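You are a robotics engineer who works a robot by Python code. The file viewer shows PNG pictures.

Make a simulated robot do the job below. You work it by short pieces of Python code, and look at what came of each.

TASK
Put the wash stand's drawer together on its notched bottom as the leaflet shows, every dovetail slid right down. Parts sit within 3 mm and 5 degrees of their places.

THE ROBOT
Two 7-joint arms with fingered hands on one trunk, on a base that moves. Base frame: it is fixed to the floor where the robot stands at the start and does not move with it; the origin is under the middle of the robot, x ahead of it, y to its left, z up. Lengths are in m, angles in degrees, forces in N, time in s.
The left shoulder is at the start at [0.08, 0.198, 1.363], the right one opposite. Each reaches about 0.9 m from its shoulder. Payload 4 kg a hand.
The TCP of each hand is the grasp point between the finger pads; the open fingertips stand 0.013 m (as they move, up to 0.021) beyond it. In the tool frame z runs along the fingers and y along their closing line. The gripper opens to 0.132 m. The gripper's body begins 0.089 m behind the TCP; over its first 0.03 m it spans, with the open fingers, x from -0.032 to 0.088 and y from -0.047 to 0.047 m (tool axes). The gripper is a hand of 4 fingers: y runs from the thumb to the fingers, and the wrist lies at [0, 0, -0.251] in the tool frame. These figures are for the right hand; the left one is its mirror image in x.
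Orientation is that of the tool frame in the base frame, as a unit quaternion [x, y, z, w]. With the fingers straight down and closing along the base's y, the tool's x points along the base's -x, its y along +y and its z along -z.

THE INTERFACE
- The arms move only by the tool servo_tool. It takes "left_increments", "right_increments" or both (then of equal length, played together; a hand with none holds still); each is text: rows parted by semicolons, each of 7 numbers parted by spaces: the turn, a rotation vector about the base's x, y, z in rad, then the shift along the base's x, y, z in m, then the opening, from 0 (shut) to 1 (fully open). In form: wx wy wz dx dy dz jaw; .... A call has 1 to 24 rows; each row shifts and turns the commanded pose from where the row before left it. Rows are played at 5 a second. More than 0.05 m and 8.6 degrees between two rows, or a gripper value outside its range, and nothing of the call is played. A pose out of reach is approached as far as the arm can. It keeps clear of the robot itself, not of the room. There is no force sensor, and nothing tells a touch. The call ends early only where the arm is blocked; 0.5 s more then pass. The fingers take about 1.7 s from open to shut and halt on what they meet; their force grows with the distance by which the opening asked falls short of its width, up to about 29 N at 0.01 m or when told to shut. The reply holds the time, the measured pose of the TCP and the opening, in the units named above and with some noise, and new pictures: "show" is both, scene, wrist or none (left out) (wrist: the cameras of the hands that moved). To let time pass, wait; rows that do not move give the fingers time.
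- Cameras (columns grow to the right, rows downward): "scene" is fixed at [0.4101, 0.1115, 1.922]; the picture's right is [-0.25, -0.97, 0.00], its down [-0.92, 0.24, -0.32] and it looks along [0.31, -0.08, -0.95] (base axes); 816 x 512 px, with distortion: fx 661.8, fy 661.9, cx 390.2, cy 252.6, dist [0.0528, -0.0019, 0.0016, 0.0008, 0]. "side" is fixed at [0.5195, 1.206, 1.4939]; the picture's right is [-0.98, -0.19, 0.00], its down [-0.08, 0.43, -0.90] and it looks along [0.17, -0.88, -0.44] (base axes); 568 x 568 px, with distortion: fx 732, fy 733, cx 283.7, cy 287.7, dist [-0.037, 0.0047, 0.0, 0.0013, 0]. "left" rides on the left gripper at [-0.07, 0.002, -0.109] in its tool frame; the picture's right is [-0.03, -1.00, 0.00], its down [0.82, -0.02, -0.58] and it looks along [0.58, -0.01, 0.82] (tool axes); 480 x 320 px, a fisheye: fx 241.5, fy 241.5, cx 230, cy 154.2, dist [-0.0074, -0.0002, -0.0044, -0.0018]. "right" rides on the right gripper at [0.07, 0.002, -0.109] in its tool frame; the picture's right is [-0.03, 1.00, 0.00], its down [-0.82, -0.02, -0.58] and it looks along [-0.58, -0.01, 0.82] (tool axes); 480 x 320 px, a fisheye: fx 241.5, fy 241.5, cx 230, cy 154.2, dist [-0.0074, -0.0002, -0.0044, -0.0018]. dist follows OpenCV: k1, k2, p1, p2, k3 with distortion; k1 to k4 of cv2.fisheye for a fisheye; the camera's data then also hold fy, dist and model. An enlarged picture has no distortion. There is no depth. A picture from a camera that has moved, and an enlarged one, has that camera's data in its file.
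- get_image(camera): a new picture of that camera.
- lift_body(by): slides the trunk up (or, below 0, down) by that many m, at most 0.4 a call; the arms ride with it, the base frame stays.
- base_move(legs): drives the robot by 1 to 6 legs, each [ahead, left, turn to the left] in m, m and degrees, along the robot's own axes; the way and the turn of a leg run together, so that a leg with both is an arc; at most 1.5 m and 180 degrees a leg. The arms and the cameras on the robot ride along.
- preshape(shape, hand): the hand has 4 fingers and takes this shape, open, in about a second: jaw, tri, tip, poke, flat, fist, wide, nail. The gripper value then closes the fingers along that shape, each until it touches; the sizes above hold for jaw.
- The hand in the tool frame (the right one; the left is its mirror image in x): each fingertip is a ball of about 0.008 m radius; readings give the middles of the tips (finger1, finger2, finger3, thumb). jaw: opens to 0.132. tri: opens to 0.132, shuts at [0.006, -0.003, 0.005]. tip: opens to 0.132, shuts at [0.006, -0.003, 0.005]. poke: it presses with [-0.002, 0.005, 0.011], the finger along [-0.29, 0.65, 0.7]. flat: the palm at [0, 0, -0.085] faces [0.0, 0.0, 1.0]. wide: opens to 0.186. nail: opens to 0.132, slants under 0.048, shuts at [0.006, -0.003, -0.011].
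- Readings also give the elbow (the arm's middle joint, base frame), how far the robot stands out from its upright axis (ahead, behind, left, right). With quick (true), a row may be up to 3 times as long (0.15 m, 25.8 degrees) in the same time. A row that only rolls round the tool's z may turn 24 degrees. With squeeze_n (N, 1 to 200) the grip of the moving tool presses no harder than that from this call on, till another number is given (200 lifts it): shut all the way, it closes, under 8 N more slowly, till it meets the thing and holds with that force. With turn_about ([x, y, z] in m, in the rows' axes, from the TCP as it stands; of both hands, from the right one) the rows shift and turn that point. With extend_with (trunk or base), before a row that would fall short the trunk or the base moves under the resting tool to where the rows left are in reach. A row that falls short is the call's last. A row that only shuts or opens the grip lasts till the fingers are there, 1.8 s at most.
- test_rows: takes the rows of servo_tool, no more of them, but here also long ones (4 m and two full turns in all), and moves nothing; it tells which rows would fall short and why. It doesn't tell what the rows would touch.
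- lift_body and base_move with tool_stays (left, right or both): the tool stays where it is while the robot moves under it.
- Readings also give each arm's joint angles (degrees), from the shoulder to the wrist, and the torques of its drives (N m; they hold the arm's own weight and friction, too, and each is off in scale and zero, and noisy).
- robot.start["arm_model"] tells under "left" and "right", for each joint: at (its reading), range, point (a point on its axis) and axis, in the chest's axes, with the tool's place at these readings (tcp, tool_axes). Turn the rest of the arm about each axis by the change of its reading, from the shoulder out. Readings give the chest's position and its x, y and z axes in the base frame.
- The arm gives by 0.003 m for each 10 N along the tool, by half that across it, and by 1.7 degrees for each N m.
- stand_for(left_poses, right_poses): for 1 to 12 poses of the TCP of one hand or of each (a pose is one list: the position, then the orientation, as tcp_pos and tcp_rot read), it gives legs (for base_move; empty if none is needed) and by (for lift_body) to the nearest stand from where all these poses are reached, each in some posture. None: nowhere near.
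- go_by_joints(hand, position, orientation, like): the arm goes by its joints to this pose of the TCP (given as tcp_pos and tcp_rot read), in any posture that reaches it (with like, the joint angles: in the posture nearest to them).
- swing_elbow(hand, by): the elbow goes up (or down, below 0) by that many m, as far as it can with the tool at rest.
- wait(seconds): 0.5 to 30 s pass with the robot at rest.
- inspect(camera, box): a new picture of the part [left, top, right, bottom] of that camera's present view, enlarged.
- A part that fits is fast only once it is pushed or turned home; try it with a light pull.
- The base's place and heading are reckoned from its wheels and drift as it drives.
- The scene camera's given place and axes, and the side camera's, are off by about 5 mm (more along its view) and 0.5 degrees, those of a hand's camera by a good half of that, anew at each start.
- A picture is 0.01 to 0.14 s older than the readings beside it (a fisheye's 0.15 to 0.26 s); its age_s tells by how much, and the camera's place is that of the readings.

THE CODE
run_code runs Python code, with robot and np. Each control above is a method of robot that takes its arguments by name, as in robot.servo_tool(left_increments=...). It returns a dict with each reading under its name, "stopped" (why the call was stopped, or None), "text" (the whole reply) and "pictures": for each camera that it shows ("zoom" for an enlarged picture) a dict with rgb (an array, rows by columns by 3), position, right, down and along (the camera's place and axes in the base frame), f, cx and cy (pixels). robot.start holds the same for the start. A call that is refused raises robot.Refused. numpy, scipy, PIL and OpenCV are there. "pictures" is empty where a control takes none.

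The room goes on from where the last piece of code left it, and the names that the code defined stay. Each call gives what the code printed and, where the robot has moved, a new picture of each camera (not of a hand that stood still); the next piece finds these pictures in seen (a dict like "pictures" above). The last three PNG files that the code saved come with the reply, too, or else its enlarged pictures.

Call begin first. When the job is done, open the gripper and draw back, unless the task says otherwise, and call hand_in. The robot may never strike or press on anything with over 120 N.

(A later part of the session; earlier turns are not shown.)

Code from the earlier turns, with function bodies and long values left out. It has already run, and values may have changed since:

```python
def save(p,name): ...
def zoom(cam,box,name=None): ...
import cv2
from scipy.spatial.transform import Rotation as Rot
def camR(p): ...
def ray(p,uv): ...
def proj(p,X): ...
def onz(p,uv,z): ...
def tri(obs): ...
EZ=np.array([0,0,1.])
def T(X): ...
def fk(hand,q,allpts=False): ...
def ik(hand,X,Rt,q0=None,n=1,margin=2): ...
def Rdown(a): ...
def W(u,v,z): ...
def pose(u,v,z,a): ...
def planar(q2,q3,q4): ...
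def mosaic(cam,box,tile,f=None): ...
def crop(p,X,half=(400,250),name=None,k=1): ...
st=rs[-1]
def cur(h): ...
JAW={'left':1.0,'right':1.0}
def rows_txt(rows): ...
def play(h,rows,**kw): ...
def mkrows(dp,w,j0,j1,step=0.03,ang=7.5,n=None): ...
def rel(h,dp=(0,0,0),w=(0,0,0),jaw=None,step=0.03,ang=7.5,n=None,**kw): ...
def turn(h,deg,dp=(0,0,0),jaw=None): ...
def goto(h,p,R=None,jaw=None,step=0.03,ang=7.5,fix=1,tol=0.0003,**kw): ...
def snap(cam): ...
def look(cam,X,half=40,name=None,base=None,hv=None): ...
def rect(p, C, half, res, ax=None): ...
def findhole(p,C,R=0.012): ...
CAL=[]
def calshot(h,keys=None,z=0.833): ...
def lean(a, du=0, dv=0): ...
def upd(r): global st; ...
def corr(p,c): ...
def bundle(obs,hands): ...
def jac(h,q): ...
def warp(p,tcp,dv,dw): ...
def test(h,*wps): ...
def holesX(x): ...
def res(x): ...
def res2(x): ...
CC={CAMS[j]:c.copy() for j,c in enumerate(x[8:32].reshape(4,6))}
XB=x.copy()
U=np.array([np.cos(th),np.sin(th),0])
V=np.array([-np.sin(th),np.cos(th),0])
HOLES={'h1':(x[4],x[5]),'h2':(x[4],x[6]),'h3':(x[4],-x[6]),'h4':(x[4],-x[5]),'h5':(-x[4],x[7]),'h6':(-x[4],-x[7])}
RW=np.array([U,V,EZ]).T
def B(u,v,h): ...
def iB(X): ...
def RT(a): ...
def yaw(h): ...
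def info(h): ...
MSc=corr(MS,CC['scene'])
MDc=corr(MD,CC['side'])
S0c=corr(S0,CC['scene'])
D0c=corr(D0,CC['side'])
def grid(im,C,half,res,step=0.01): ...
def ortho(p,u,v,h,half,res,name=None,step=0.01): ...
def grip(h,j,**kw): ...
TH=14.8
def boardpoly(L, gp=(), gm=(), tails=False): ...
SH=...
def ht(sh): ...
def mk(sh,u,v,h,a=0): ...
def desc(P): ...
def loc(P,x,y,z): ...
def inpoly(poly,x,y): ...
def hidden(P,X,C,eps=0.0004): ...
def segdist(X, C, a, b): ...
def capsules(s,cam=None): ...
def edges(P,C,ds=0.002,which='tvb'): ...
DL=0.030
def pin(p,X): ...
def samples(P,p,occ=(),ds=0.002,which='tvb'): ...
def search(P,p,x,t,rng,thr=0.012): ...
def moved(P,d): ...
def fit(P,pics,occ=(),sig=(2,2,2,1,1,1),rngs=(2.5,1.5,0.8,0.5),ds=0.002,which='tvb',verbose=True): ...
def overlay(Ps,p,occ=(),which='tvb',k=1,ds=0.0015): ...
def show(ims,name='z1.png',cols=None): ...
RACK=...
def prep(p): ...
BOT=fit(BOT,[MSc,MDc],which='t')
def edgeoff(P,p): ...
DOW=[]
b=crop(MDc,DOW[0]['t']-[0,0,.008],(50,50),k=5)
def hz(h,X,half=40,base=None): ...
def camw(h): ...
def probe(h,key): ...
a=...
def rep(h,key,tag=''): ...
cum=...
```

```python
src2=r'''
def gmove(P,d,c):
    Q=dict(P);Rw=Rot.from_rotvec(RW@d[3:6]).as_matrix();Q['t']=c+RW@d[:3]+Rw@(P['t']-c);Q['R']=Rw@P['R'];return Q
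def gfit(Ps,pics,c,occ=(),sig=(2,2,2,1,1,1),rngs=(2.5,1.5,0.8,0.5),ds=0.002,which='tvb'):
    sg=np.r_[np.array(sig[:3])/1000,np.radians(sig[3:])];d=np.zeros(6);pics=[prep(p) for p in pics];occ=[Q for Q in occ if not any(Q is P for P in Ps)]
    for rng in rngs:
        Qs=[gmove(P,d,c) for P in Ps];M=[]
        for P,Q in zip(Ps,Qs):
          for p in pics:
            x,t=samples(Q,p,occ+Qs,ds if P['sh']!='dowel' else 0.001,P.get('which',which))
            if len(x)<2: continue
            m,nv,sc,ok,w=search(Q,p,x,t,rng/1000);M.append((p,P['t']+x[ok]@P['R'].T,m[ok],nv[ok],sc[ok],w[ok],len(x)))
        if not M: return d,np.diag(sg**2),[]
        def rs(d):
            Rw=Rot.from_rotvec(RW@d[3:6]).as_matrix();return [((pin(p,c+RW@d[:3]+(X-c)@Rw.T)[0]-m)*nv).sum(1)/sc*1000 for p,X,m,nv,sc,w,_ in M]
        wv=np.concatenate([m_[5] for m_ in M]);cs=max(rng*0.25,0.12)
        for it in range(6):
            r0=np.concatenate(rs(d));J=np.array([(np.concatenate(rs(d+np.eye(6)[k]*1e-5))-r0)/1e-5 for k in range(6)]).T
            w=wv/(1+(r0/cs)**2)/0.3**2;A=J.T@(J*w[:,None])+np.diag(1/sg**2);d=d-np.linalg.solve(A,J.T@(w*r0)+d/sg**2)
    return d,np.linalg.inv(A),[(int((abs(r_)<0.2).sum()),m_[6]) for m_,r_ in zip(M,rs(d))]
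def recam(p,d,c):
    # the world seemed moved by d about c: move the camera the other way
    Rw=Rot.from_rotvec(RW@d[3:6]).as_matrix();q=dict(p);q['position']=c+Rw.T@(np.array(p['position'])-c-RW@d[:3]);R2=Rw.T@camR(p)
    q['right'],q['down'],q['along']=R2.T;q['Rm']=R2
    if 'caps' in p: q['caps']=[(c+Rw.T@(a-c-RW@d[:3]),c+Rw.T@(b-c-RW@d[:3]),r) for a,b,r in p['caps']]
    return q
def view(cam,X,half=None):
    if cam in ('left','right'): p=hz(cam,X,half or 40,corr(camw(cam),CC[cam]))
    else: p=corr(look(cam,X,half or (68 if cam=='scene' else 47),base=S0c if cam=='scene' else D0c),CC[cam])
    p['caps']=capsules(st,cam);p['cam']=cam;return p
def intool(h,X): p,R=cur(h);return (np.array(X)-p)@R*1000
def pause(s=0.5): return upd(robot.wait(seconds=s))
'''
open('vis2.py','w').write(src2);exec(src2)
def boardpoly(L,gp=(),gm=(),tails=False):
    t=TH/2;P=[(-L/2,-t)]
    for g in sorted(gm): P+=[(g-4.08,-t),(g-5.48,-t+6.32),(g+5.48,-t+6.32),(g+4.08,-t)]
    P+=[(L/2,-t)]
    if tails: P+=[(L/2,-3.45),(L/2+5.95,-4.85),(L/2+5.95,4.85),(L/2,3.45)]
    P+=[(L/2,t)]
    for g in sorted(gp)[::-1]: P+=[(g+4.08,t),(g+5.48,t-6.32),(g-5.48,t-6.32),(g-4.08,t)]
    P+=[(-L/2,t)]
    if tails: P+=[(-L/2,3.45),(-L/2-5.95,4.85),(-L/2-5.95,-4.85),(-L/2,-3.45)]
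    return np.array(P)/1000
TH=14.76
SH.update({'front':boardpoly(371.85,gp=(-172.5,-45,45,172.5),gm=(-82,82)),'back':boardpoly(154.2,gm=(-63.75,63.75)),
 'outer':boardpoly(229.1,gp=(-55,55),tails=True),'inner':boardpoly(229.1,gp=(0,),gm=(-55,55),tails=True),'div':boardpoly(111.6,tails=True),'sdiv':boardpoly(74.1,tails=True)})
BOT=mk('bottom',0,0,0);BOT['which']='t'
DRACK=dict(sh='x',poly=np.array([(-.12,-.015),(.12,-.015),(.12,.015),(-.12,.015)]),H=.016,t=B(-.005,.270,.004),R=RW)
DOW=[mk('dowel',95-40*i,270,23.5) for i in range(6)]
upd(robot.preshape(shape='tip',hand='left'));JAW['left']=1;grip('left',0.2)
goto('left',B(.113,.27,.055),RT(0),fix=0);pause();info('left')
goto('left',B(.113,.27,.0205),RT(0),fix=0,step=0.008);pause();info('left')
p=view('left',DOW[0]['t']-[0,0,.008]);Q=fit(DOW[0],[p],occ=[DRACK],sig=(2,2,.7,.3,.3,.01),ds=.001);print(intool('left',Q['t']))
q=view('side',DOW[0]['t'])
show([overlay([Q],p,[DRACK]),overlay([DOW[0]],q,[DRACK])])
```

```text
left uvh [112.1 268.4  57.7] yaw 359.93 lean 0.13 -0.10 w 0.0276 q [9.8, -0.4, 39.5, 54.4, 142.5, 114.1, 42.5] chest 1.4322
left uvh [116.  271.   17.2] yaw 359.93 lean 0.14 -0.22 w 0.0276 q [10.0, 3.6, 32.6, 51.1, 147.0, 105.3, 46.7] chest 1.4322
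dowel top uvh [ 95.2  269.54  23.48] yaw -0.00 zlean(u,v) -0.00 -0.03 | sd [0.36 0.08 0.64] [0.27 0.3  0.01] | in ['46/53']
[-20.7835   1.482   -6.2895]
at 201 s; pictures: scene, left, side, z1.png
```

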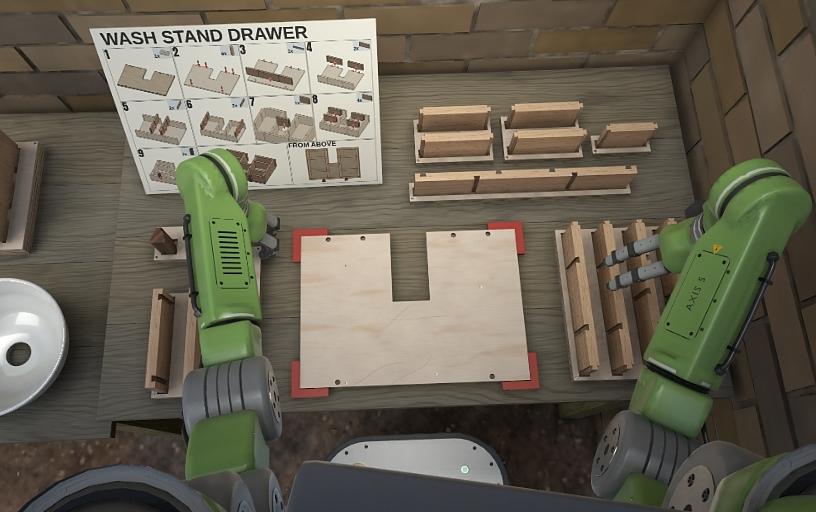

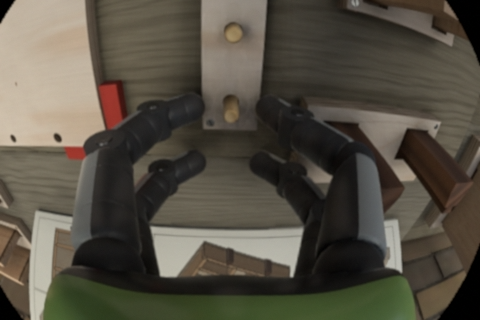

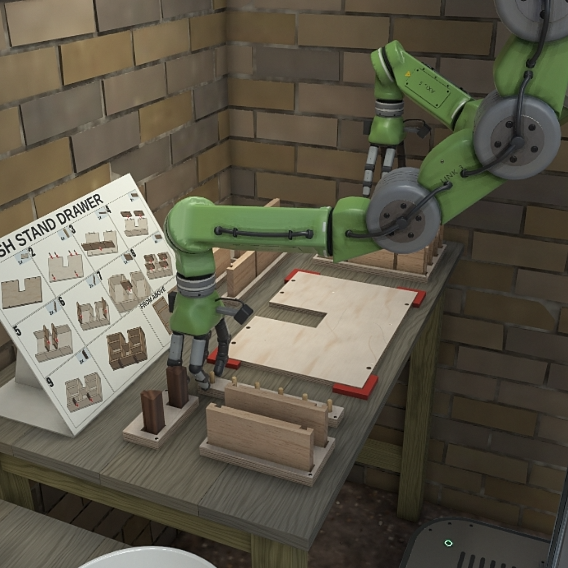

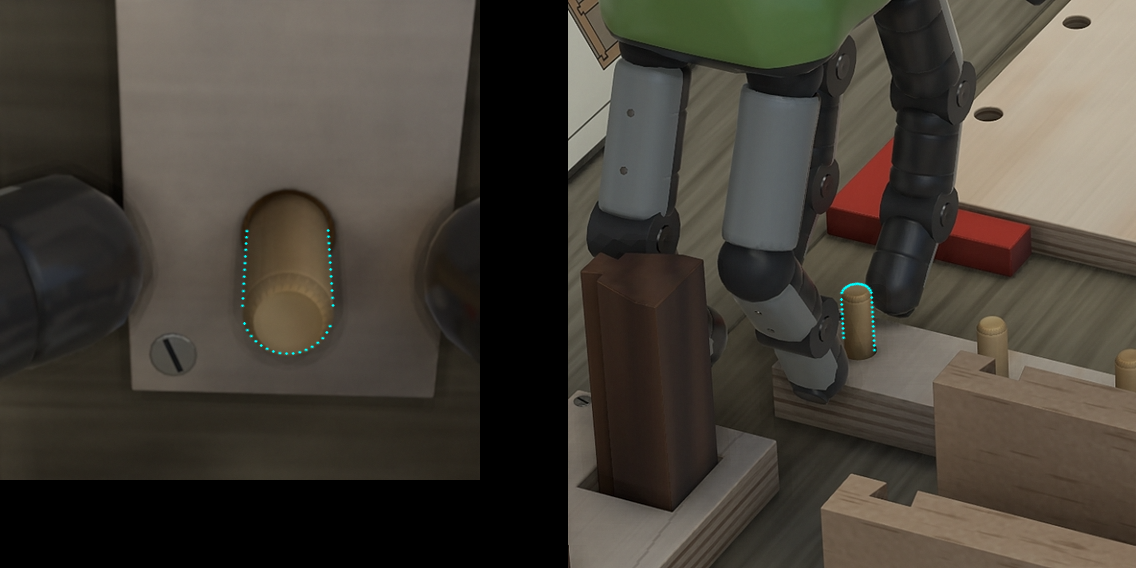

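```python
CMD={h:list(cur(h)) for h in ('left','right')}
CMD['left']=[B(.1138,.2710,.0178),RT(0)]
def play(h,rows,**kw):
    r=None
    for i in range(0,len(rows),24):
        ch=rows[i:i+24];r=upd(robot.servo_tool(**{h+'_increments':rows_txt(ch)},**kw))
        for row in ch:
            Rw=Rot.from_rotvec(row[:3]).as_matrix()
            if 'turn_about' in kw: raise Exception('no')
            CMD[h][0]=CMD[h][0]+np.array(row[3:6]);CMD[h][1]=Rw@CMD[h][1]
        if r.get('stopped') or 'out of reach' in r['text']:
            CMD[h]=list(cur(h));r['bad']=True;break
    JAW[h]=rows[-1][6]
    return r
def goto(h,p,R=None,jaw=None,step=0.03,ang=7.5,n=None,fix=0,**kw):
    p0,R0=CMD[h];R=R0 if R is None else R
    r=rel(h,np.array(p)-p0,Rot.from_matrix(R@R0.T).as_rotvec(),jaw,step,ang,n,**kw)
    if r.get('bad') and not kw.get('ok'): raise Exception('fell short')
    return r
def err(h):
    p,R=cur(h);return (p-CMD[h][0])@RW*1000,np.degrees(Rot.from_matrix(R@CMD[h][1].T).as_rotvec()@RW)
def learn(h,k=0.25):
    p,R=cur(h);CMD[h][0]=CMD[h][0]+k*(p-CMD[h][0]);CMD[h][1]=Rot.from_rotvec(k*Rot.from_matrix(R@CMD[h][1].T).as_rotvec()).as_matrix()@CMD[h][1]
def info(h):
    p,R=cur(h);z=R[:,2];e=err(h)
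    print(h,'uvh',np.round(iB(p)*1000,1),'yaw %.2f'%yaw(h),'lean %.2f %.2f'%(np.degrees(z@U),np.degrees(z@V)),'err',np.round(e[0],1),np.round(e[1],2),'w',st[h+'_width'],'q',st[h+'_joint angles'],'chest',st['chest position'][2])
rel('left',-V*.003);rel('left',EZ*.09);pause();info('left')
goto('left',B(.095,.22,.11),RT(315));pause();info('left')
goto('left',B(.095,.252,.07),RT(270));pause();info('left')
a=view('side',RACK['p1']['t']-[0,0,.03]);b=view('scene',RACK['p1']['t'])
Q=fit(RACK['p1'],[a,b],which='tv',occ=[RACK['p2']])
show([overlay([Q],a),overlay([Q],b)])
```

```text
left uvh [112.7 267.2 109.8] yaw 359.93 lean 0.00 0.00 err [-1.1 -0.8  2. ] [ 0.    0.   -0.07] w 0.0276 q [9.6, -2.6, 46.9, 56.5, 135.8, 125.6, 36.2] chest 1.4322
left uvh [ 95.4 219.2 109.9] yaw 315.07 lean -0.22 0.06 err [ 0.4 -0.8 -0.1] [0.06 0.22 0.07] w 0.0276 q [3.5, -10.4, 54.5, 56.7, 135.6, 125.8, -2.8] chest 1.4322
left uvh [ 93.9 250.2  71.6] yaw 270.31 lean -0.32 -0.04 err [-1.1 -1.8  1.6] [-0.04  0.32  0.31] w 0.0276 q [7.9, -9.0, 52.5, 50.2, 141.9, 115.1, -45.8] chest 1.4322
pull top uvh [123.9  341.28  64.92] yaw -0.05 zlean(u,v) -0.37 0.62 | sd [0.77 1.18 0.88] [0.46 0.3  0.31] | in ['129/144']
at 207 s; pictures: scene, left, side, z1.png
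```

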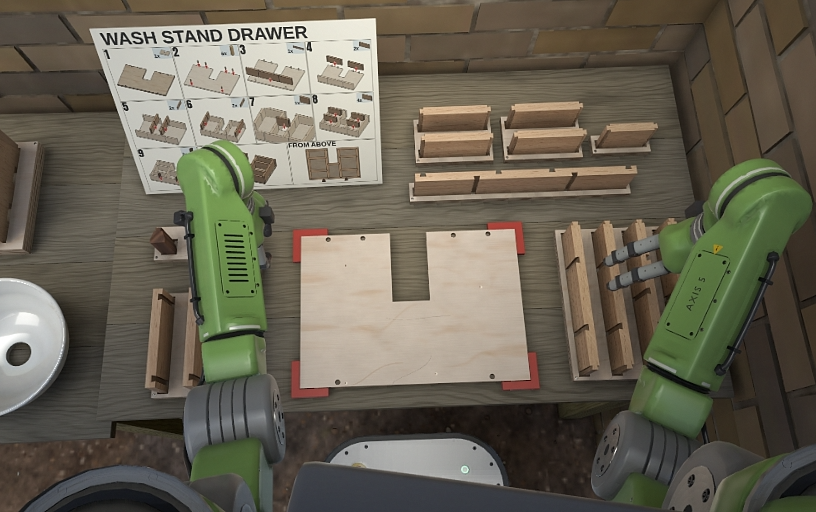

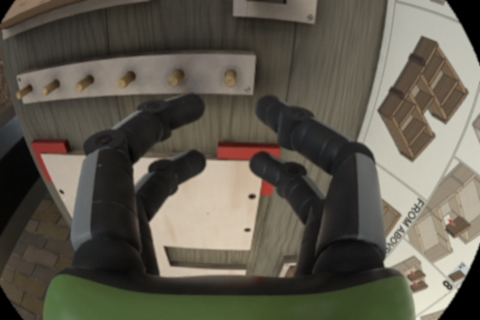

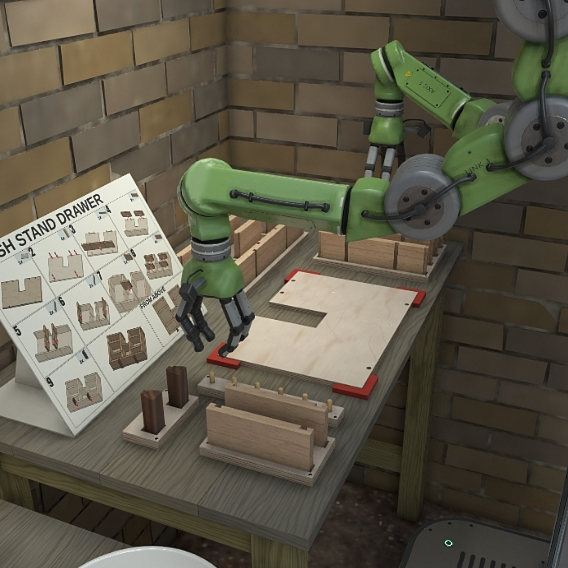

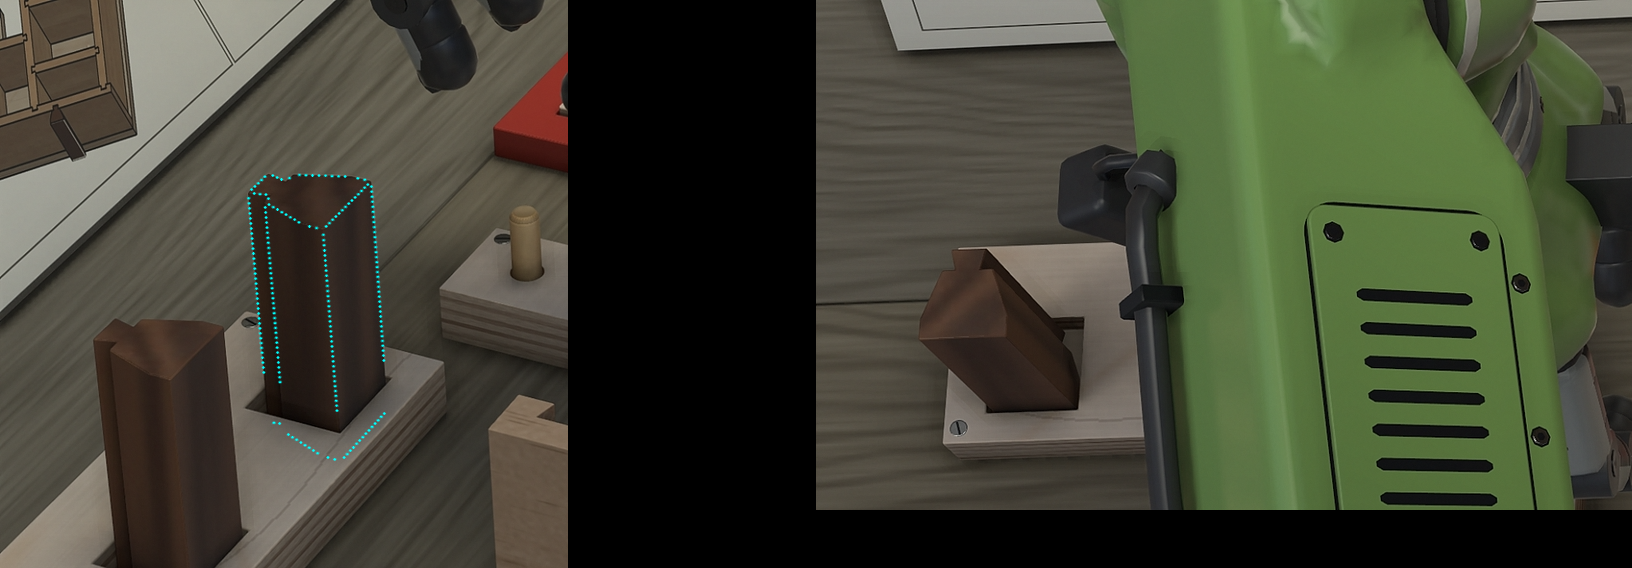

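```python
learn('left')
def at(h,X,a,off):
    # TCP position so that the tool point off (mm) lies at X
    R=RT(a) if np.isscalar(a) else a;return np.array(X)-R@np.array(off)/1000,R
DOFF=np.array([-18,0,-3.0])
def dowel_down(i,a=305):
    D=DOW[i];goto('left',*at('left',D['t']+[0,0,.035],a,DOFF));pause();learn('left')
    goto('left',*at('left',D['t'],a,DOFF),step=0.008);pause();learn('left');info('left')
def dowel_see(i):
    D=DOW[i];p=view('left',D['t']-[0,0,.008]);Q=fit(D,[p],occ=[DRACK],sig=(2,2,.7,.3,.3,.01),ds=.001,rngs=(3,2,1,.5),verbose=False);e=intool('left',Q['t']);print('dowel top in tool',e,[len(m[1]) for m in Q['M']])
    return p,Q,e
dowel_down(0);p,Q,e=dowel_see(0);q=view('side',DOW[0]['t'])
show([overlay([Q],p,[DRACK]),overlay([DOW[0]],q,[DRACK])]);print(st['left_fingertips'])
```

```text
left uvh [106.6 257.2  19.3] yaw 305.14 lean 0.17 -0.19 err [ 0.9  1.5 -0.9] [-0.14 -0.13  0.11] w 0.0278 q [8.4, -0.8, 38.5, 49.4, 147.0, 105.2, -6.5] chest 1.4322
dowel top in tool [-16.8757   2.7904  -4.224 ] [53]
[[-0.018, 0.0207, 0.0056], [0.0181, 0.0213, 0.0054], [0.0178, -0.0209, 0.005], [-0.0178, -0.0202, 0.0051]]
at 211 s; pictures: scene, left, side, z1.png
```

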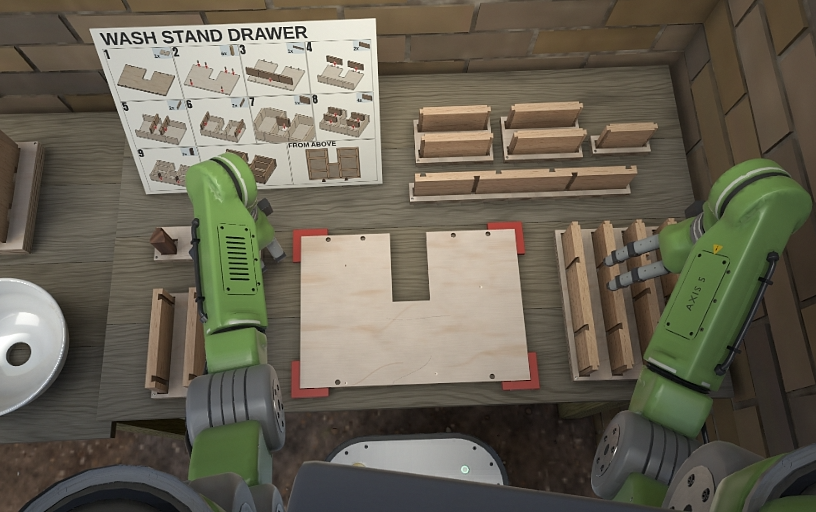

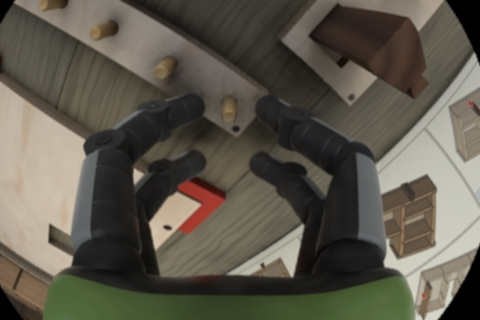

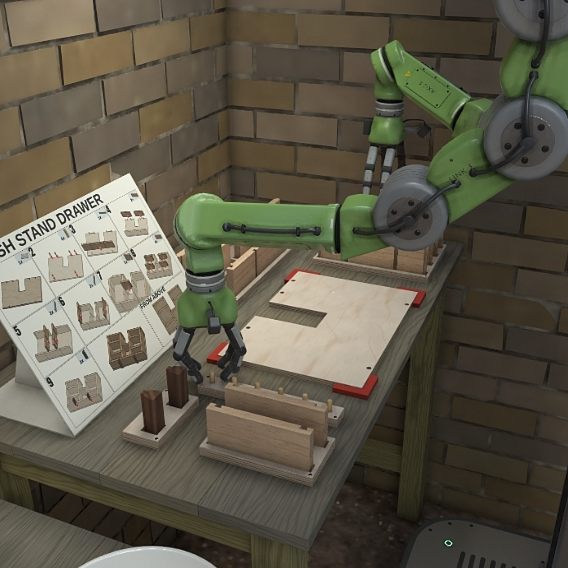

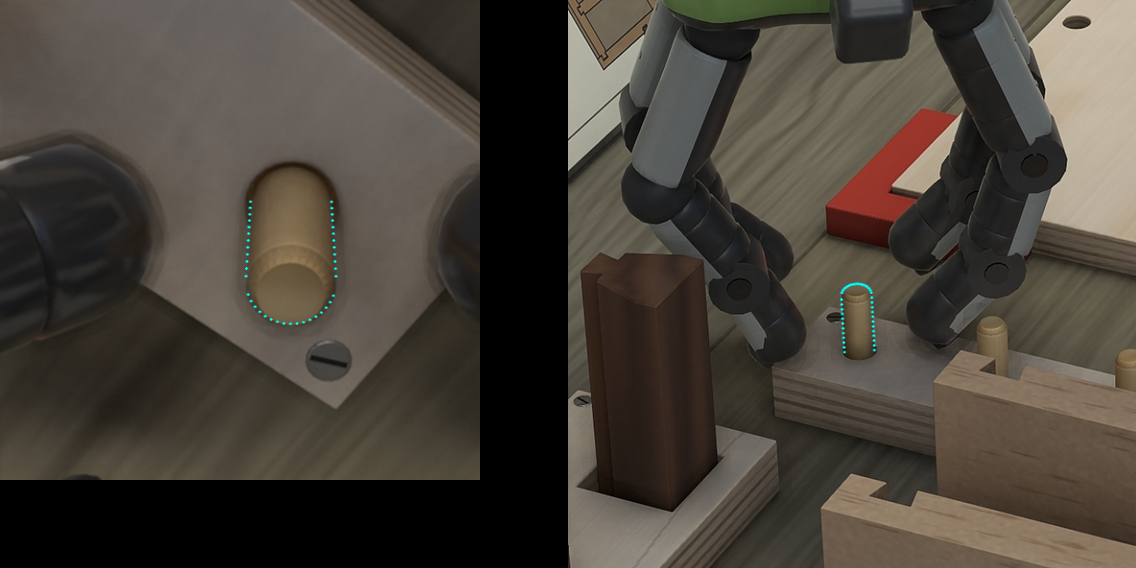

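```python
last=None
for o in CAL:
    if o['i']==last: continue
    last=o['i'];tp,R=o['tcp'];Rc=R.T@camR(o['p'])
    print(o['h'],np.round((o['p']['position']-tp)@R*1000,1),np.round(Rc[:,0],4),np.round(Rc[:,2],4),np.round(XB[32:].reshape(-1,6)[o['i'],:3]@R*1000,1))
b=snap('left');print(intool('left',b['position']),intool('left',p['position']))
```

```text
right [  69.5    1.5 -108.2] [-0.0265  0.9996 -0.0019] [-0.578  -0.0138  0.8159] [ 0.1 -0.5 -0. ]
left [ -70.9    3.9 -107.5] [-0.0268 -0.9996  0.0019] [ 0.5771 -0.0139  0.8166] [ 0.  -0.3 -0.3]
left [ -70.3    3.9 -107.1] [-0.0254 -0.9997 -0.0001] [ 0.5784 -0.0147  0.8156] [ 0.1 -0.5 -0.8]
left [ -70.     1.5 -108.2] [-0.0233 -0.9997  0.0002] [ 0.5777 -0.0133  0.8162] [-0.2  0.1 -0.2]
left [ -71.3    0.  -107.7] [-0.0257 -0.9997  0.0022] [ 0.577  -0.013   0.8166] [ 0.4  0.6 -0. ]
left [ -70.8    2.8 -108.4] [-0.0256 -0.9997 -0.0006] [ 0.5796 -0.0153  0.8148] [ 0.1 -0.2  0.5]
left [ -71.1    2.  -106.8] [-0.0239 -0.9997 -0.    ] [ 0.5775 -0.0138  0.8163] [-0.1 -0.1 -0.3]
left [ -68.9    2.3 -108.6] [-0.0263 -0.9997  0.0022] [ 0.576  -0.0133  0.8173] [ 0.4 -0.   1.1]
left [ -66.8    1.  -109. ] [-0.0205 -0.9998  0.0001] [ 0.5762 -0.0118  0.8172] [-0.6  0.1  0.8]
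left [ -67.6    1.6 -108.3] [-0.0231 -0.9997  0.0007] [ 0.5773 -0.0128  0.8164] [-0.4  0.3 -0.3]
left [ -67.4    0.  -107.6] [-0.0253 -0.9997  0.0033] [ 0.5749 -0.0119  0.8181] [-0.1  0.1  0.1]
left [ -69.     1.6 -106.9] [-0.0264 -0.9997 -0.0002] [ 0.5778 -0.0155  0.816 ] [0.2 0.4 0.1]
left [ -67.2    1.8 -107.1] [-0.0263 -0.9997  0.0006] [ 0.5757 -0.0147  0.8176] [-0.9 -0.6 -1. ]
left [ -68.7    2.6 -108.7] [-0.0246 -0.9997 -0.0005] [ 0.5769 -0.0146  0.8167] [0.1 0.1 0.3]
left [ -68.5    1.  -106.8] [-0.0239 -0.9997  0.0014] [ 0.5782 -0.0127  0.8158] [0.3 0.1 0.1]
left [ -70.7    2.9 -108.2] [-0.0236 -0.9997 -0.0006] [ 0.5766 -0.0141  0.8169] [ 0.2  0.1 -0.2]
left [ -70.2    3.7 -108.9] [-0.0279 -0.9996  0.0004] [ 0.5757 -0.0157  0.8175] [ 0.1 -0.3  0.2]
right [  69.     2.7 -109.3] [-0.0248  0.9997  0.0009] [-0.5781 -0.0151  0.8158] [ 0.4 -0.8 -0.2]
right [  70.4    2.3 -109.6] [-0.0281  0.9996  0.0011] [-0.5756 -0.017   0.8176] [-0.6  0.1  0.8]
right [  70.1    0.6 -109.7] [-0.0263  0.9997 -0.0004] [-0.5782 -0.0149  0.8157] [-0.3  0.3  0.4]
right [  69.8    0.8 -108.8] [-0.0256  0.9997  0.0017] [-0.5765 -0.0162  0.8169] [-0.3 -0.4 -1.3]
right [  70.     1.  -108.1] [-0.0251  0.9997 -0.0008] [-0.5781 -0.0139  0.8159] [ 0.1 -0.1 -0.1]
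right [  69.9    1.3 -108.5] [-0.0254  0.9997 -0.0008] [-0.5791 -0.014   0.8151] [ 0.8  0.4 -0.3]
right [  69.6    2.3 -109.6] [-0.0264  0.9997 -0.    ] [-0.5775 -0.0153  0.8162] [ 0.2  0.1 -0.1]
right [  70.7    1.5 -108. ] [-0.0244  0.9997  0.001 ] [-0.5786 -0.0149  0.8155] [0.2 0.2 0. ]
right [  69.9    2.7 -108.8] [-0.0263  0.9997 -0.0015] [-0.5773 -0.014   0.8164] [ 0.3 -0.1  0.1]
right [  70.5    2.5 -108.4] [-0.0247  0.9997 -0.    ] [-0.5774 -0.0142  0.8163] [-0.2  0.2 -0.2]
right [  70.8    2.9 -108.4] [-0.0259  0.9997 -0.0006] [-0.578  -0.0145  0.8159] [-0.5  0.3 -0.1]
right [  72.7    1.7 -109.2] [-0.0268  0.9996 -0.0017] [-0.5776 -0.0141  0.8162] [-0.2 -0.   0.4]
right [  70.     3.3 -109.1] [-0.027   0.9996  0.001 ] [-0.5765 -0.0164  0.8169] [ 0.7 -0.7 -0.7]
right [  70.     1.9 -110.1] [-0.0259  0.9997 -0.0021] [-0.577  -0.0133  0.8166] [-0.1 -0.1  0.5]
right [  71.7    0.3 -107.6] [-0.0249  0.9997  0.0016] [-0.5768 -0.0157  0.8167] [-0.4  0.9  0.6]
[ -68.0857    4.1239 -108.6055] [ -70.2248    4.1907 -112.2245]
at 211 s; pictures: none, as the robot has not moved
```

```python
MOUNT={}
for h in ('left','right'):
    A=[];bb=[];Rs=[];last=None
    for o in CAL:
        if o['i']==last or o['h']!=h: continue
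        last=o['i'];tp,R=o['tcp'];A.append(np.c_[R,np.eye(3)]);bb.append(o['p']['position']-tp);Rs.append(R.T@camR(o['p']))
    A=np.vstack(A);bb=np.concatenate(bb);sx=1 if h=='right' else -1
    pr=np.c_[np.eye(3),np.zeros((3,3))]*2.4;x=np.linalg.lstsq(np.vstack([A,pr]),np.r_[bb,2.4*np.array([sx*.07,.002,-.109])],rcond=None)[0]
    Rm=Rot.from_matrix(Rs).mean().as_matrix();print(h,x*1000,x[3:]@RW*1000,np.std((A@x-bb).reshape(-1,3),0)*1000)
    MOUNT[h]=dict(t=x[:3]+Rm@CC[h][:3],R=Rm@Rot.from_rotvec(CC[h][3:]).as_matrix(),b=x[3:])
def cur(h): return np.array(st[h+'_tcp_pos'],float)+MOUNT[h]['b'],Rot.from_quat(st[h+'_tcp_rot']).as_matrix()
def toolof(p,h):
    R=camR(p)@MOUNT[h]['R'].T;return np.array(p['position'])-R@MOUNT[h]['t'],R
def setcam(p,h,tp,R):
    q=dict(p);q['position']=tp+R@MOUNT[h]['t'];R2=R@MOUNT[h]['R'];q['right'],q['down'],q['along']=R2.T;q['Rm']=R2;return q
tp,R=toolof(p,'left');print('dowel in tool',(Q['t']-tp)@R*1000)
for h in CMD: CMD[h][0]=CMD[h][0]+MOUNT[h]['b']
rel('left',EZ*.04);goto('left',*at('left',B(*HOLES['h1'],.04),305,[-18,0,0]));pause()
def probe(h,key):
    C=B(*HOLES[key],0);p=setcam(hz(h,C,30,camw(h)),h,*CMD[h]);f=findhole(p,C);return -(iB(f[0])-iB(C))[:2]*1000
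def camw(h): return setcam(robot.start['pictures'][h],h,*cur(h))
print(probe('left','h1'),err('left')[0])
for ax,nm in [(V,'v'),(U,'u')]:
    for d in [.3,.3,.3,.3,.3,-.3,-.3,-.3,-.3,-.3]:
        rel('left',ax*d/1000);pause();print(nm,d,'true-cmd',np.round(probe('left','h1'),2),'read-cmd',np.round(err('left')[0],1))
for i in range(4):
    play('left',mkrows(EZ*.02,np.zeros(3),.2,.2,n=2)+mkrows(-EZ*.02,np.zeros(3),.2,.2,n=6));pause();print('updown true-cmd',np.round(probe('left','h1'),2),'read-cmd',np.round(err('left')[0],1))
save(snap('left'),'z1.png')
```

```text
left [ -69.6783    1.5323 -108.8711   -0.7266   -1.4979   -1.0543] [-0.3836 -1.62   -1.0543] [0.7593 0.8319 0.628 ]
right [  70.0824    1.938  -108.8139   -0.3052   -0.3827    0.0863] [-0.2147 -0.4399  0.0863] [0.8031 0.7945 0.699 ]
dowel in tool [-18.4486   0.2972  -4.4981]
[0.5611 0.6106] [-0.2744  0.7917  0.5827]
v 0.3 true-cmd [0.69 0.21] read-cmd [-0.4  0.6  0.7]
v 0.3 true-cmd [ 0.66 -0.06] read-cmd [-0.4  0.4  0.7]
v 0.3 true-cmd [1.21 0.47] read-cmd [2.  0.4 0.2]
v 0.3 true-cmd [ 1.29 -0.1 ] read-cmd [ 0.9 -0.7 -0. ]
v 0.3 true-cmd [1.24 0.15] read-cmd [ 0.6 -0.6  1.4]
v -0.3 true-cmd [1.28 0.44] read-cmd [ 0.6 -0.3  1.4]
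v -0.3 true-cmd [1.25 0.44] read-cmd [ 1.2 -0.8 -0. ]
v -0.3 true-cmd [1.13 0.82] read-cmd [ 1.2 -0.5 -0.1]
v -0.3 true-cmd [1.21 0.62] read-cmd [ 1.2 -0.6  0.2]
v -0.3 true-cmd [0.18 0.46] read-cmd [-0.6  0.4 -0.6]
u 0.3 true-cmd [-0.05  0.46] read-cmd [-0.9  0.4 -0.6]
u 0.3 true-cmd [-0.35  0.47] read-cmd [-1.2  0.5 -0.6]
u 0.3 true-cmd [0.22 0.13] read-cmd [-1.2 -0.2 -0.6]
u 0.3 true-cmd [-0.15  0.18] read-cmd [-1.5 -0.2 -0.6]
u 0.3 true-cmd [-0.44  0.19] read-cmd [-1.8 -0.2 -0.6]
u -0.3 true-cmd [-0.14  0.19] read-cmd [-1.5 -0.2 -0.6]
u -0.3 true-cmd [0.29 0.68] read-cmd [0.5 0.3 0.6]
u -0.3 true-cmd [0.61 0.66] read-cmd [0.8 0.3 0.6]
u -0.3 true-cmd [0.9  0.66] read-cmd [1.1 0.3 0.6]
u -0.3 true-cmd [0.22 0.19] read-cmd [ 0.5 -0.4  0.9]
updown true-cmd [0.31 0.94] read-cmd [ 0.1  1.  -0.5]
updown true-cmd [ 0.25 -0.18] read-cmd [-0.4  0.4  1.6]
updown true-cmd [ 0.64 -0.16] read-cmd [-1.3 -0.3  0.3]
updown true-cmd [0.54 0.23] read-cmd [-1.5  0.1  0.1]
at 241 s; pictures: scene, left, side, z1.png
```

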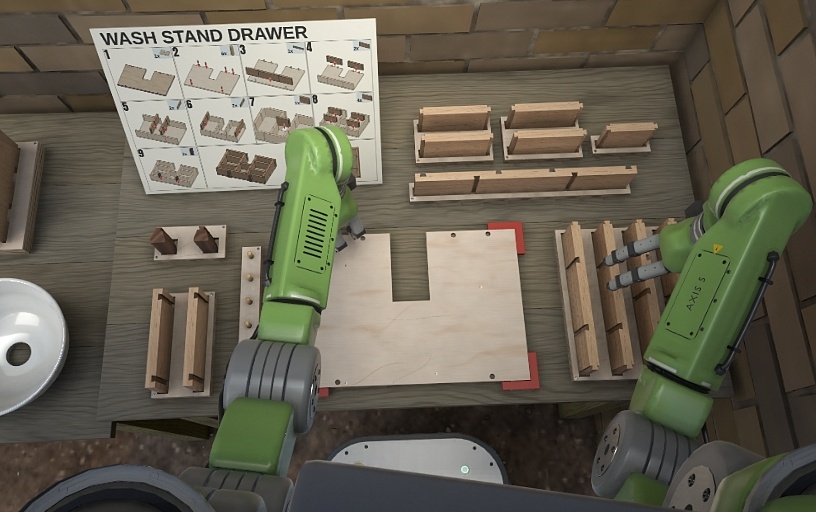

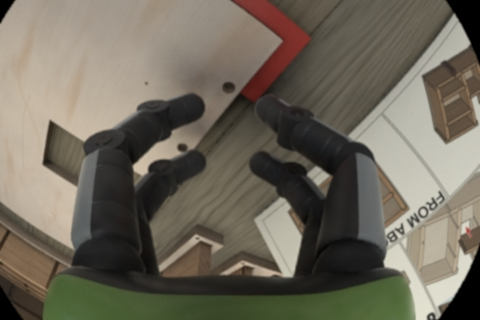

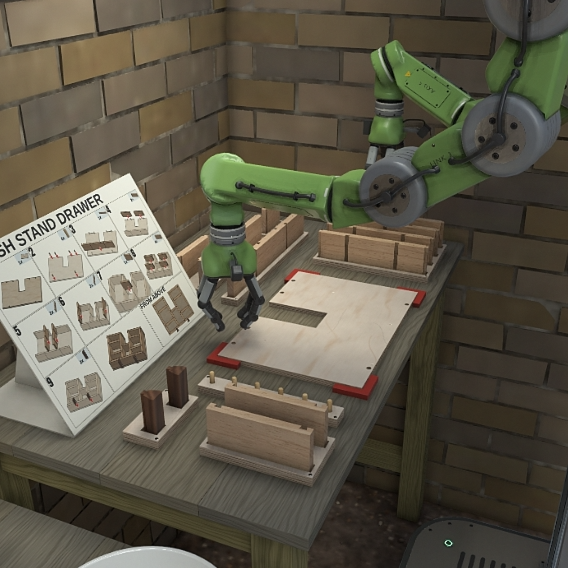

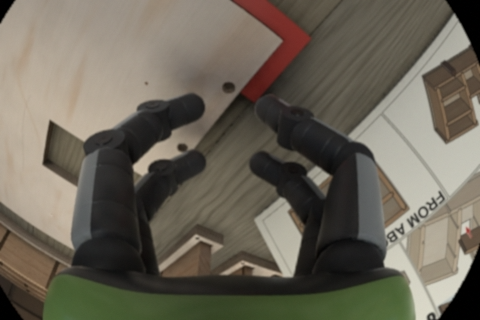

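```python
def dowel_see(i):
    D=DOW[i];p=view('left',D['t']-[0,0,.008]);Q=fit(D,[p],occ=[DRACK],sig=(2,2,.7,.3,.3,.01),ds=.001,rngs=(3,2,1,.5),verbose=False)
    tp,R=toolof(p,'left');e=(Q['t']-tp)@R*1000;print('dowel top in tool',e,[(int((abs(m[2])<.2).sum()),len(m[1])) for m in Q['M']])
    return p,Q,e
def dowel_down(i,a=305):
    D=DOW[i];goto('left',*at('left',D['t']+[0,0,.035],a,DOFF));pause();learn('left',.15)
    goto('left',*at('left',D['t'],a,DOFF),step=0.008);pause();learn('left',.15);info('left')
    for k in range(3):
        p,Q,e=dowel_see(i);d=e-DOFF;d[2]=0
        if abs(d[0])<.6 and abs(d[1])<.8: break
        rel('left',CMD['left'][1]@d/1000);pause()
    return p,Q,e
dowel_down(0)
grip('left',0.0,squeeze_n=15);pause();print(st['left_width'],st['left_fingertips'])
a=view('left',DOW[0]['t']-[0,0,.008]);b=view('side',DOW[0]['t'])
rel('left',EZ*.032,step=.008);pause();info('left');print(st['left_fingertips'])
c=view('left',DOW[0]['t']+[0,0,.02]);d_=view('side',DOW[0]['t']+[0,0,.02])
show([a['rgb'],b['rgb'],c['rgb'],d_['rgb']],cols=2)
```

```text
left uvh [105.3 254.6  21. ] yaw 305.24 lean 0.00 0.00 err [-0.  -0.6  0.4] [-0.  -0.   0.2] w 0.0278 q [8.3, -1.1, 39.3, 49.3, 146.5, 105.9, -6.7] chest 1.433
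dowel top in tool [-19.0253   0.2423  -1.6152] [(43, 53)]
dowel top in tool [-17.5315  -0.0021  -1.9772] [(45, 53)]
0.0016 [[-0.0179, 0.0101, 0.0034], [0.0179, 0.0064, 0.0047], [0.0177, -0.0048, 0.0039], [-0.0184, -0.0075, 0.0042]]
left uvh [104.  256.2  54.8] yaw 305.24 lean 0.00 0.00 err [-0.5  0.4  2.2] [-0.  -0.   0.2] w 0.0011 q [8.5, -4.1, 44.7, 51.8, 143.0, 112.9, -10.4] chest 1.433
[[-0.0181, 0.011, 0.0055], [0.0184, 0.0065, 0.0056], [0.0177, -0.0048, 0.0039], [-0.0181, -0.0079, 0.0045]]
at 250 s; pictures: scene, left, side, z1.png
```

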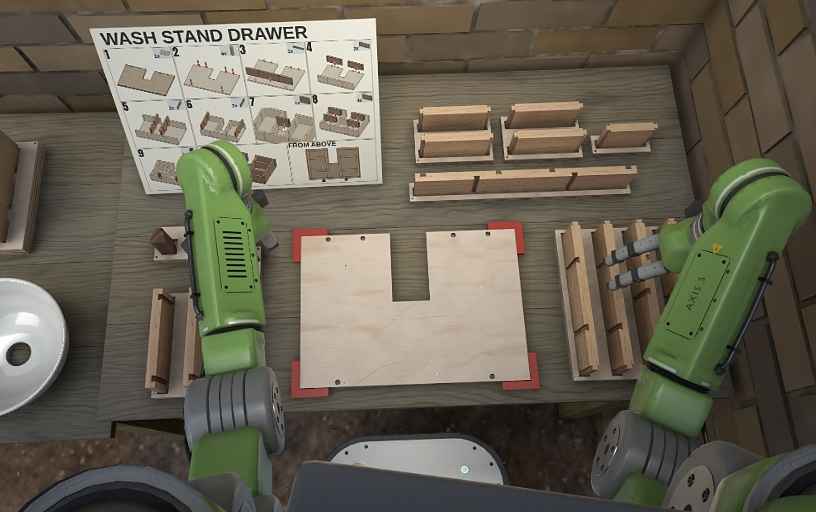

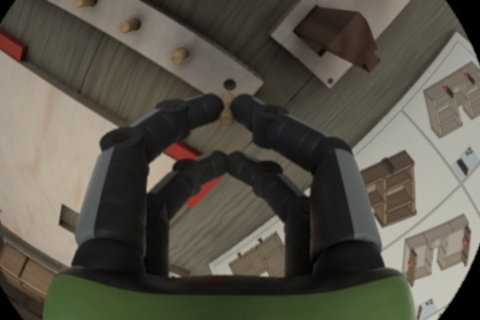

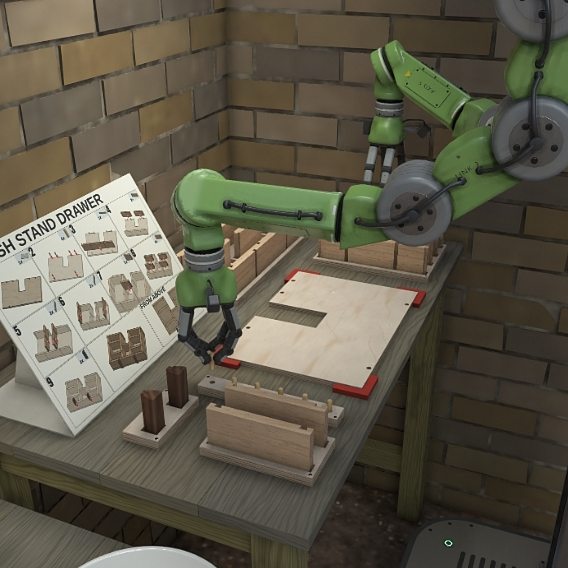

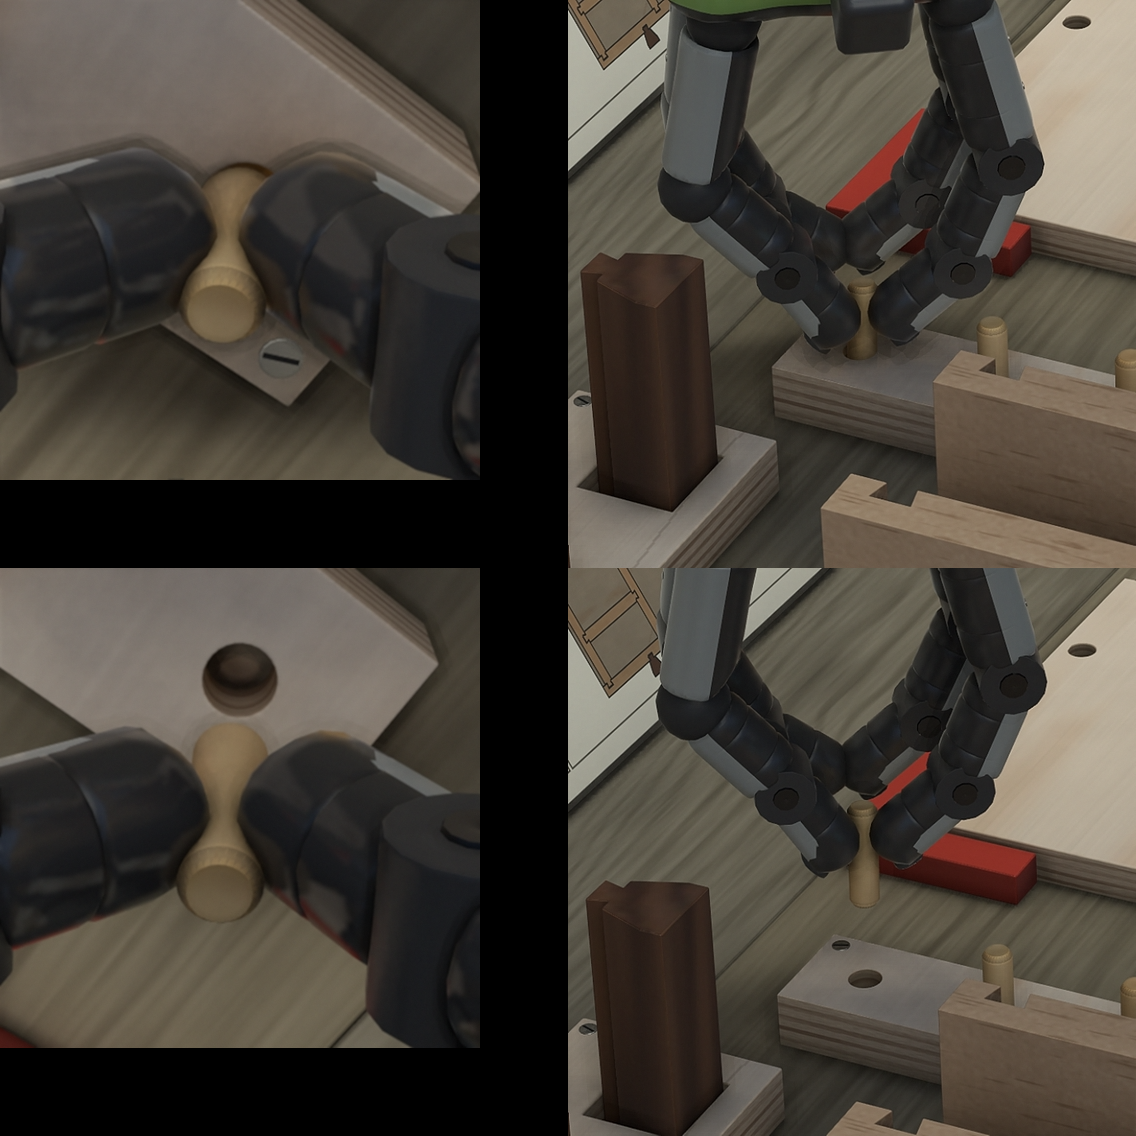

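```python
def capsules(s,cam=None):
    out=[]
    for h in ('left','right'):
        p=np.array(s[h+'_tcp_pos'])+MOUNT[h]['b'];R=Rot.from_quat(s[h+'_tcp_rot']).as_matrix();f=lambda x,y,z:p+R@np.array([x,y,z])
        for tx,ty,tz in s[h+'_fingertips']:
            g=np.sign(ty) or 1;w=abs(ty)
            k2=f(tx,g*(0.022+0.7*w),-0.013);k1=f(tx,g*(0.050+0.25*w),-0.045)
            out+=[(f(tx,ty,tz),k2,0.0098),(k2,k1,0.0125),(k1,f(tx,g*0.035,-0.09),0.014)]
        if cam!=h:
            sx=1 if h=='right' else -1
            out+=[(f(0,-.015,-.115),f(0,.015,-.115),0.042),(f(0,0,-.12),f(0,0,-.27),0.05),(f(0,0,-.14),f(sx*.075,0,-.12),0.022),(f(0,0,-.26),np.array(s[h+'_elbow']),0.06)]
    return out
def held(h,G,tool=None):
    tp,R=tool or cur(h);P=dict(G);P['t']=tp+R@G['t'];P['R']=R@G['R'];return P
def tohand(P,tool):
    tp,R=tool;G={k:v for k,v in P.items() if k not in('M','cov')};G['t']=R.T@(P['t']-tp);G['R']=R.T@P['R'];return G
def regcam(ps,h,statics,occ=(),rngs=(2,1.2,.6,.4),which='t'):
    tp,R=toolof(ps[0],h);c=tp-0.1*R[:,2]
    d,cov,inl=gfit(statics,ps,c,occ=occ,sig=(.6,.6,.6,.15,.15,.15),rngs=rngs,which=which,ds=0.0015)
    return [recam(p,d,c) for p in ps],d,inl
def dprism(P): return dict(sh='x',poly=np.array([(np.cos(a),np.sin(a)) for a in np.linspace(0,2*np.pi,12,endpoint=False)])*.0048,H=DL,t=P['t'],R=P['R'])
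def dowel_meas(key,G,name='z1.png',side=True):
    Hc=B(*HOLES[key],0);P=held('left',G)
    p=view('left',(Hc+P['t'])/2,45);P=held('left',G,toolof(p,'left'))
    (p,),d,inl=regcam([p],'left',[BOT],occ=[dprism(P)]);tool=toolof(p,'left');P=held('left',G,tool)
    pics=[p]+([view('side',P['t']-[0,0,.015])] if side else [])
    Q=fit(P,pics,occ=[BOT],sig=(1.5,1.5,1.5,4,4,.01),ds=.0007,rngs=(2,1.2,.6,.4),verbose=False)
    tip=iB(loc(Q,0,0,-DL*1000))*1000-np.r_[HOLES[key],0]*1000;z=Q['R'][:,2]@RW
    print(key,'tip-hole',np.round(tip,2),'top h %.2f'%(iB(Q['t'])[2]*1000),'zlean',np.round(np.degrees(z[:2]),1),'inl',inl,[(int((abs(m[2])<.2).sum()),len(m[1])) for m in Q['M']],'true-cmd',np.round((tool[0]-CMD['left'][0])@RW*1000,1),'intool',np.round((Q['t']-tool[0])@tool[1]*1000,1))
    ims=[overlay([Q,BOT],x,[dprism(Q)] if 0 else [],which='t',ds=.001) for x in pics]
    if name: show(ims,name)
    return Q,tool,tip,ims
GD=dict(sh='dowel',t=np.array([-.018,.0015,-.003]),R=np.diag([1.,-1,-1]))
goto('left',*at('left',B(*HOLES['h1'],.05),305,GD['t']*1000));goto('left',*at('left',B(*HOLES['h1'],.036),305,GD['t']*1000),step=.006);pause()
Q,tool,tip,_=dowel_meas('h1',GD)
```

```text
h1 tip-hole [1.19 0.07 7.43] top h 37.41 zlean [ 0.4 -2.2] inl [(44, 44)] [(23, 26), (39, 60)] true-cmd [-0.2  0.7  1.2] intool [-15.6   1.3  -3.1]
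at 253 s; pictures: scene, left, side, z1.png
```

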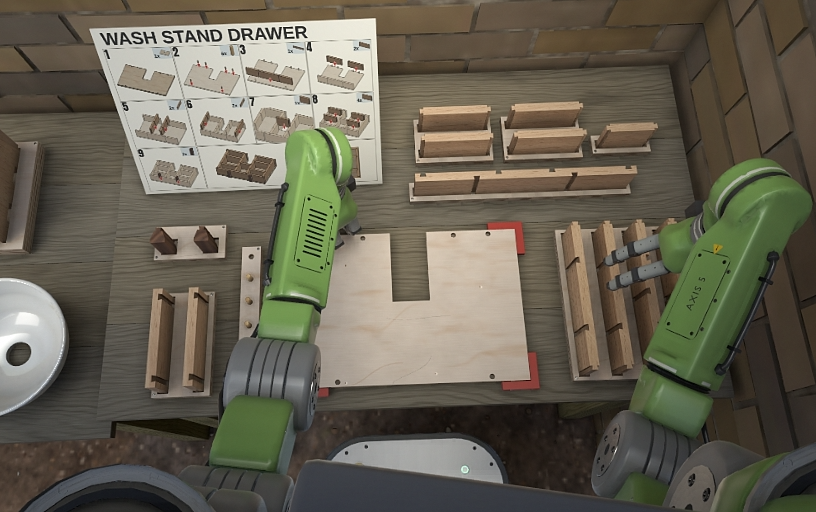

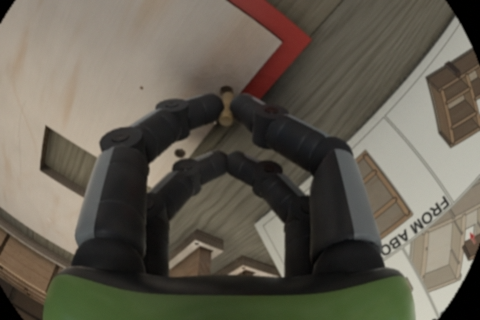

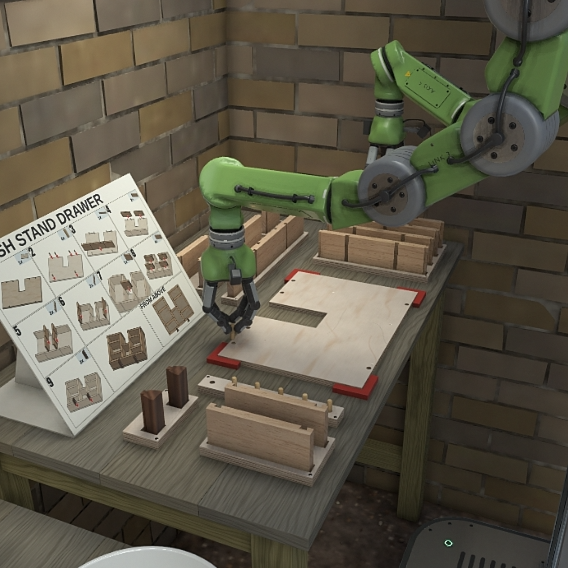

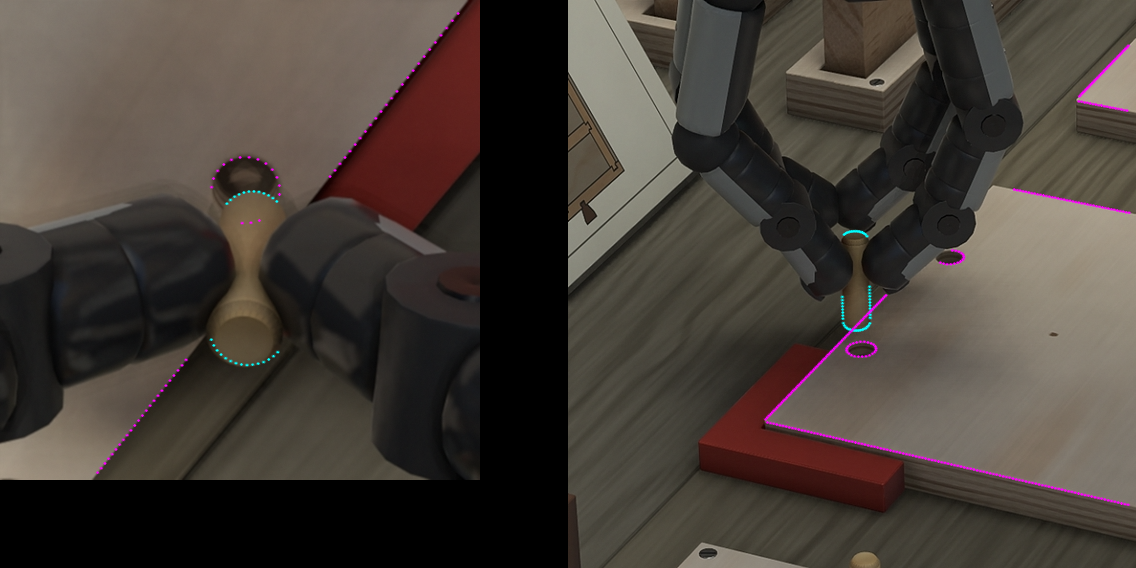

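```python
GD=tohand(Q,tool)
rel('left',RW@np.array([-tip[0],-tip[1],2.5-tip[2]])/1000,n=3);pause()
Q,tool,tip,i1=dowel_meas('h1',GD,None);GD=tohand(Q,tool);tq0=np.array(st['left_joint torques'])
if np.hypot(*tip[:2])<0.9:
    rel('left',RW@np.array([-tip[0]*.7,-tip[1]*.7,-6-tip[2]])/1000,n=6);pause()
    Q,tool,tip,i2=dowel_meas('h1',GD,None);print(np.array(st['left_joint torques'])-tq0)
    show(i1+i2,cols=2)
else: show(i1)
```

```text
h1 tip-hole [ 0.57 -0.45  2.04] top h 32.01 zlean [-0.  -2.3] inl [(40, 40)] [(25, 27), (44, 60)] true-cmd [ 0.7  0.2 -0. ] intool [-15.9   1.8  -4. ]
h1 tip-hole [-0.15  0.08 -4.58] top h 25.38 zlean [-1.1 -2.6] inl [(25, 30)] [(0, 0), (9, 16)] true-cmd [-0.1  0.3  1.4] intool [-15.9   1.9  -3.9]
[-0.04  0.02 -0.15 -0.13  0.01 -0.01  0.01]
at 256 s; pictures: scene, left, side, z1.png
```

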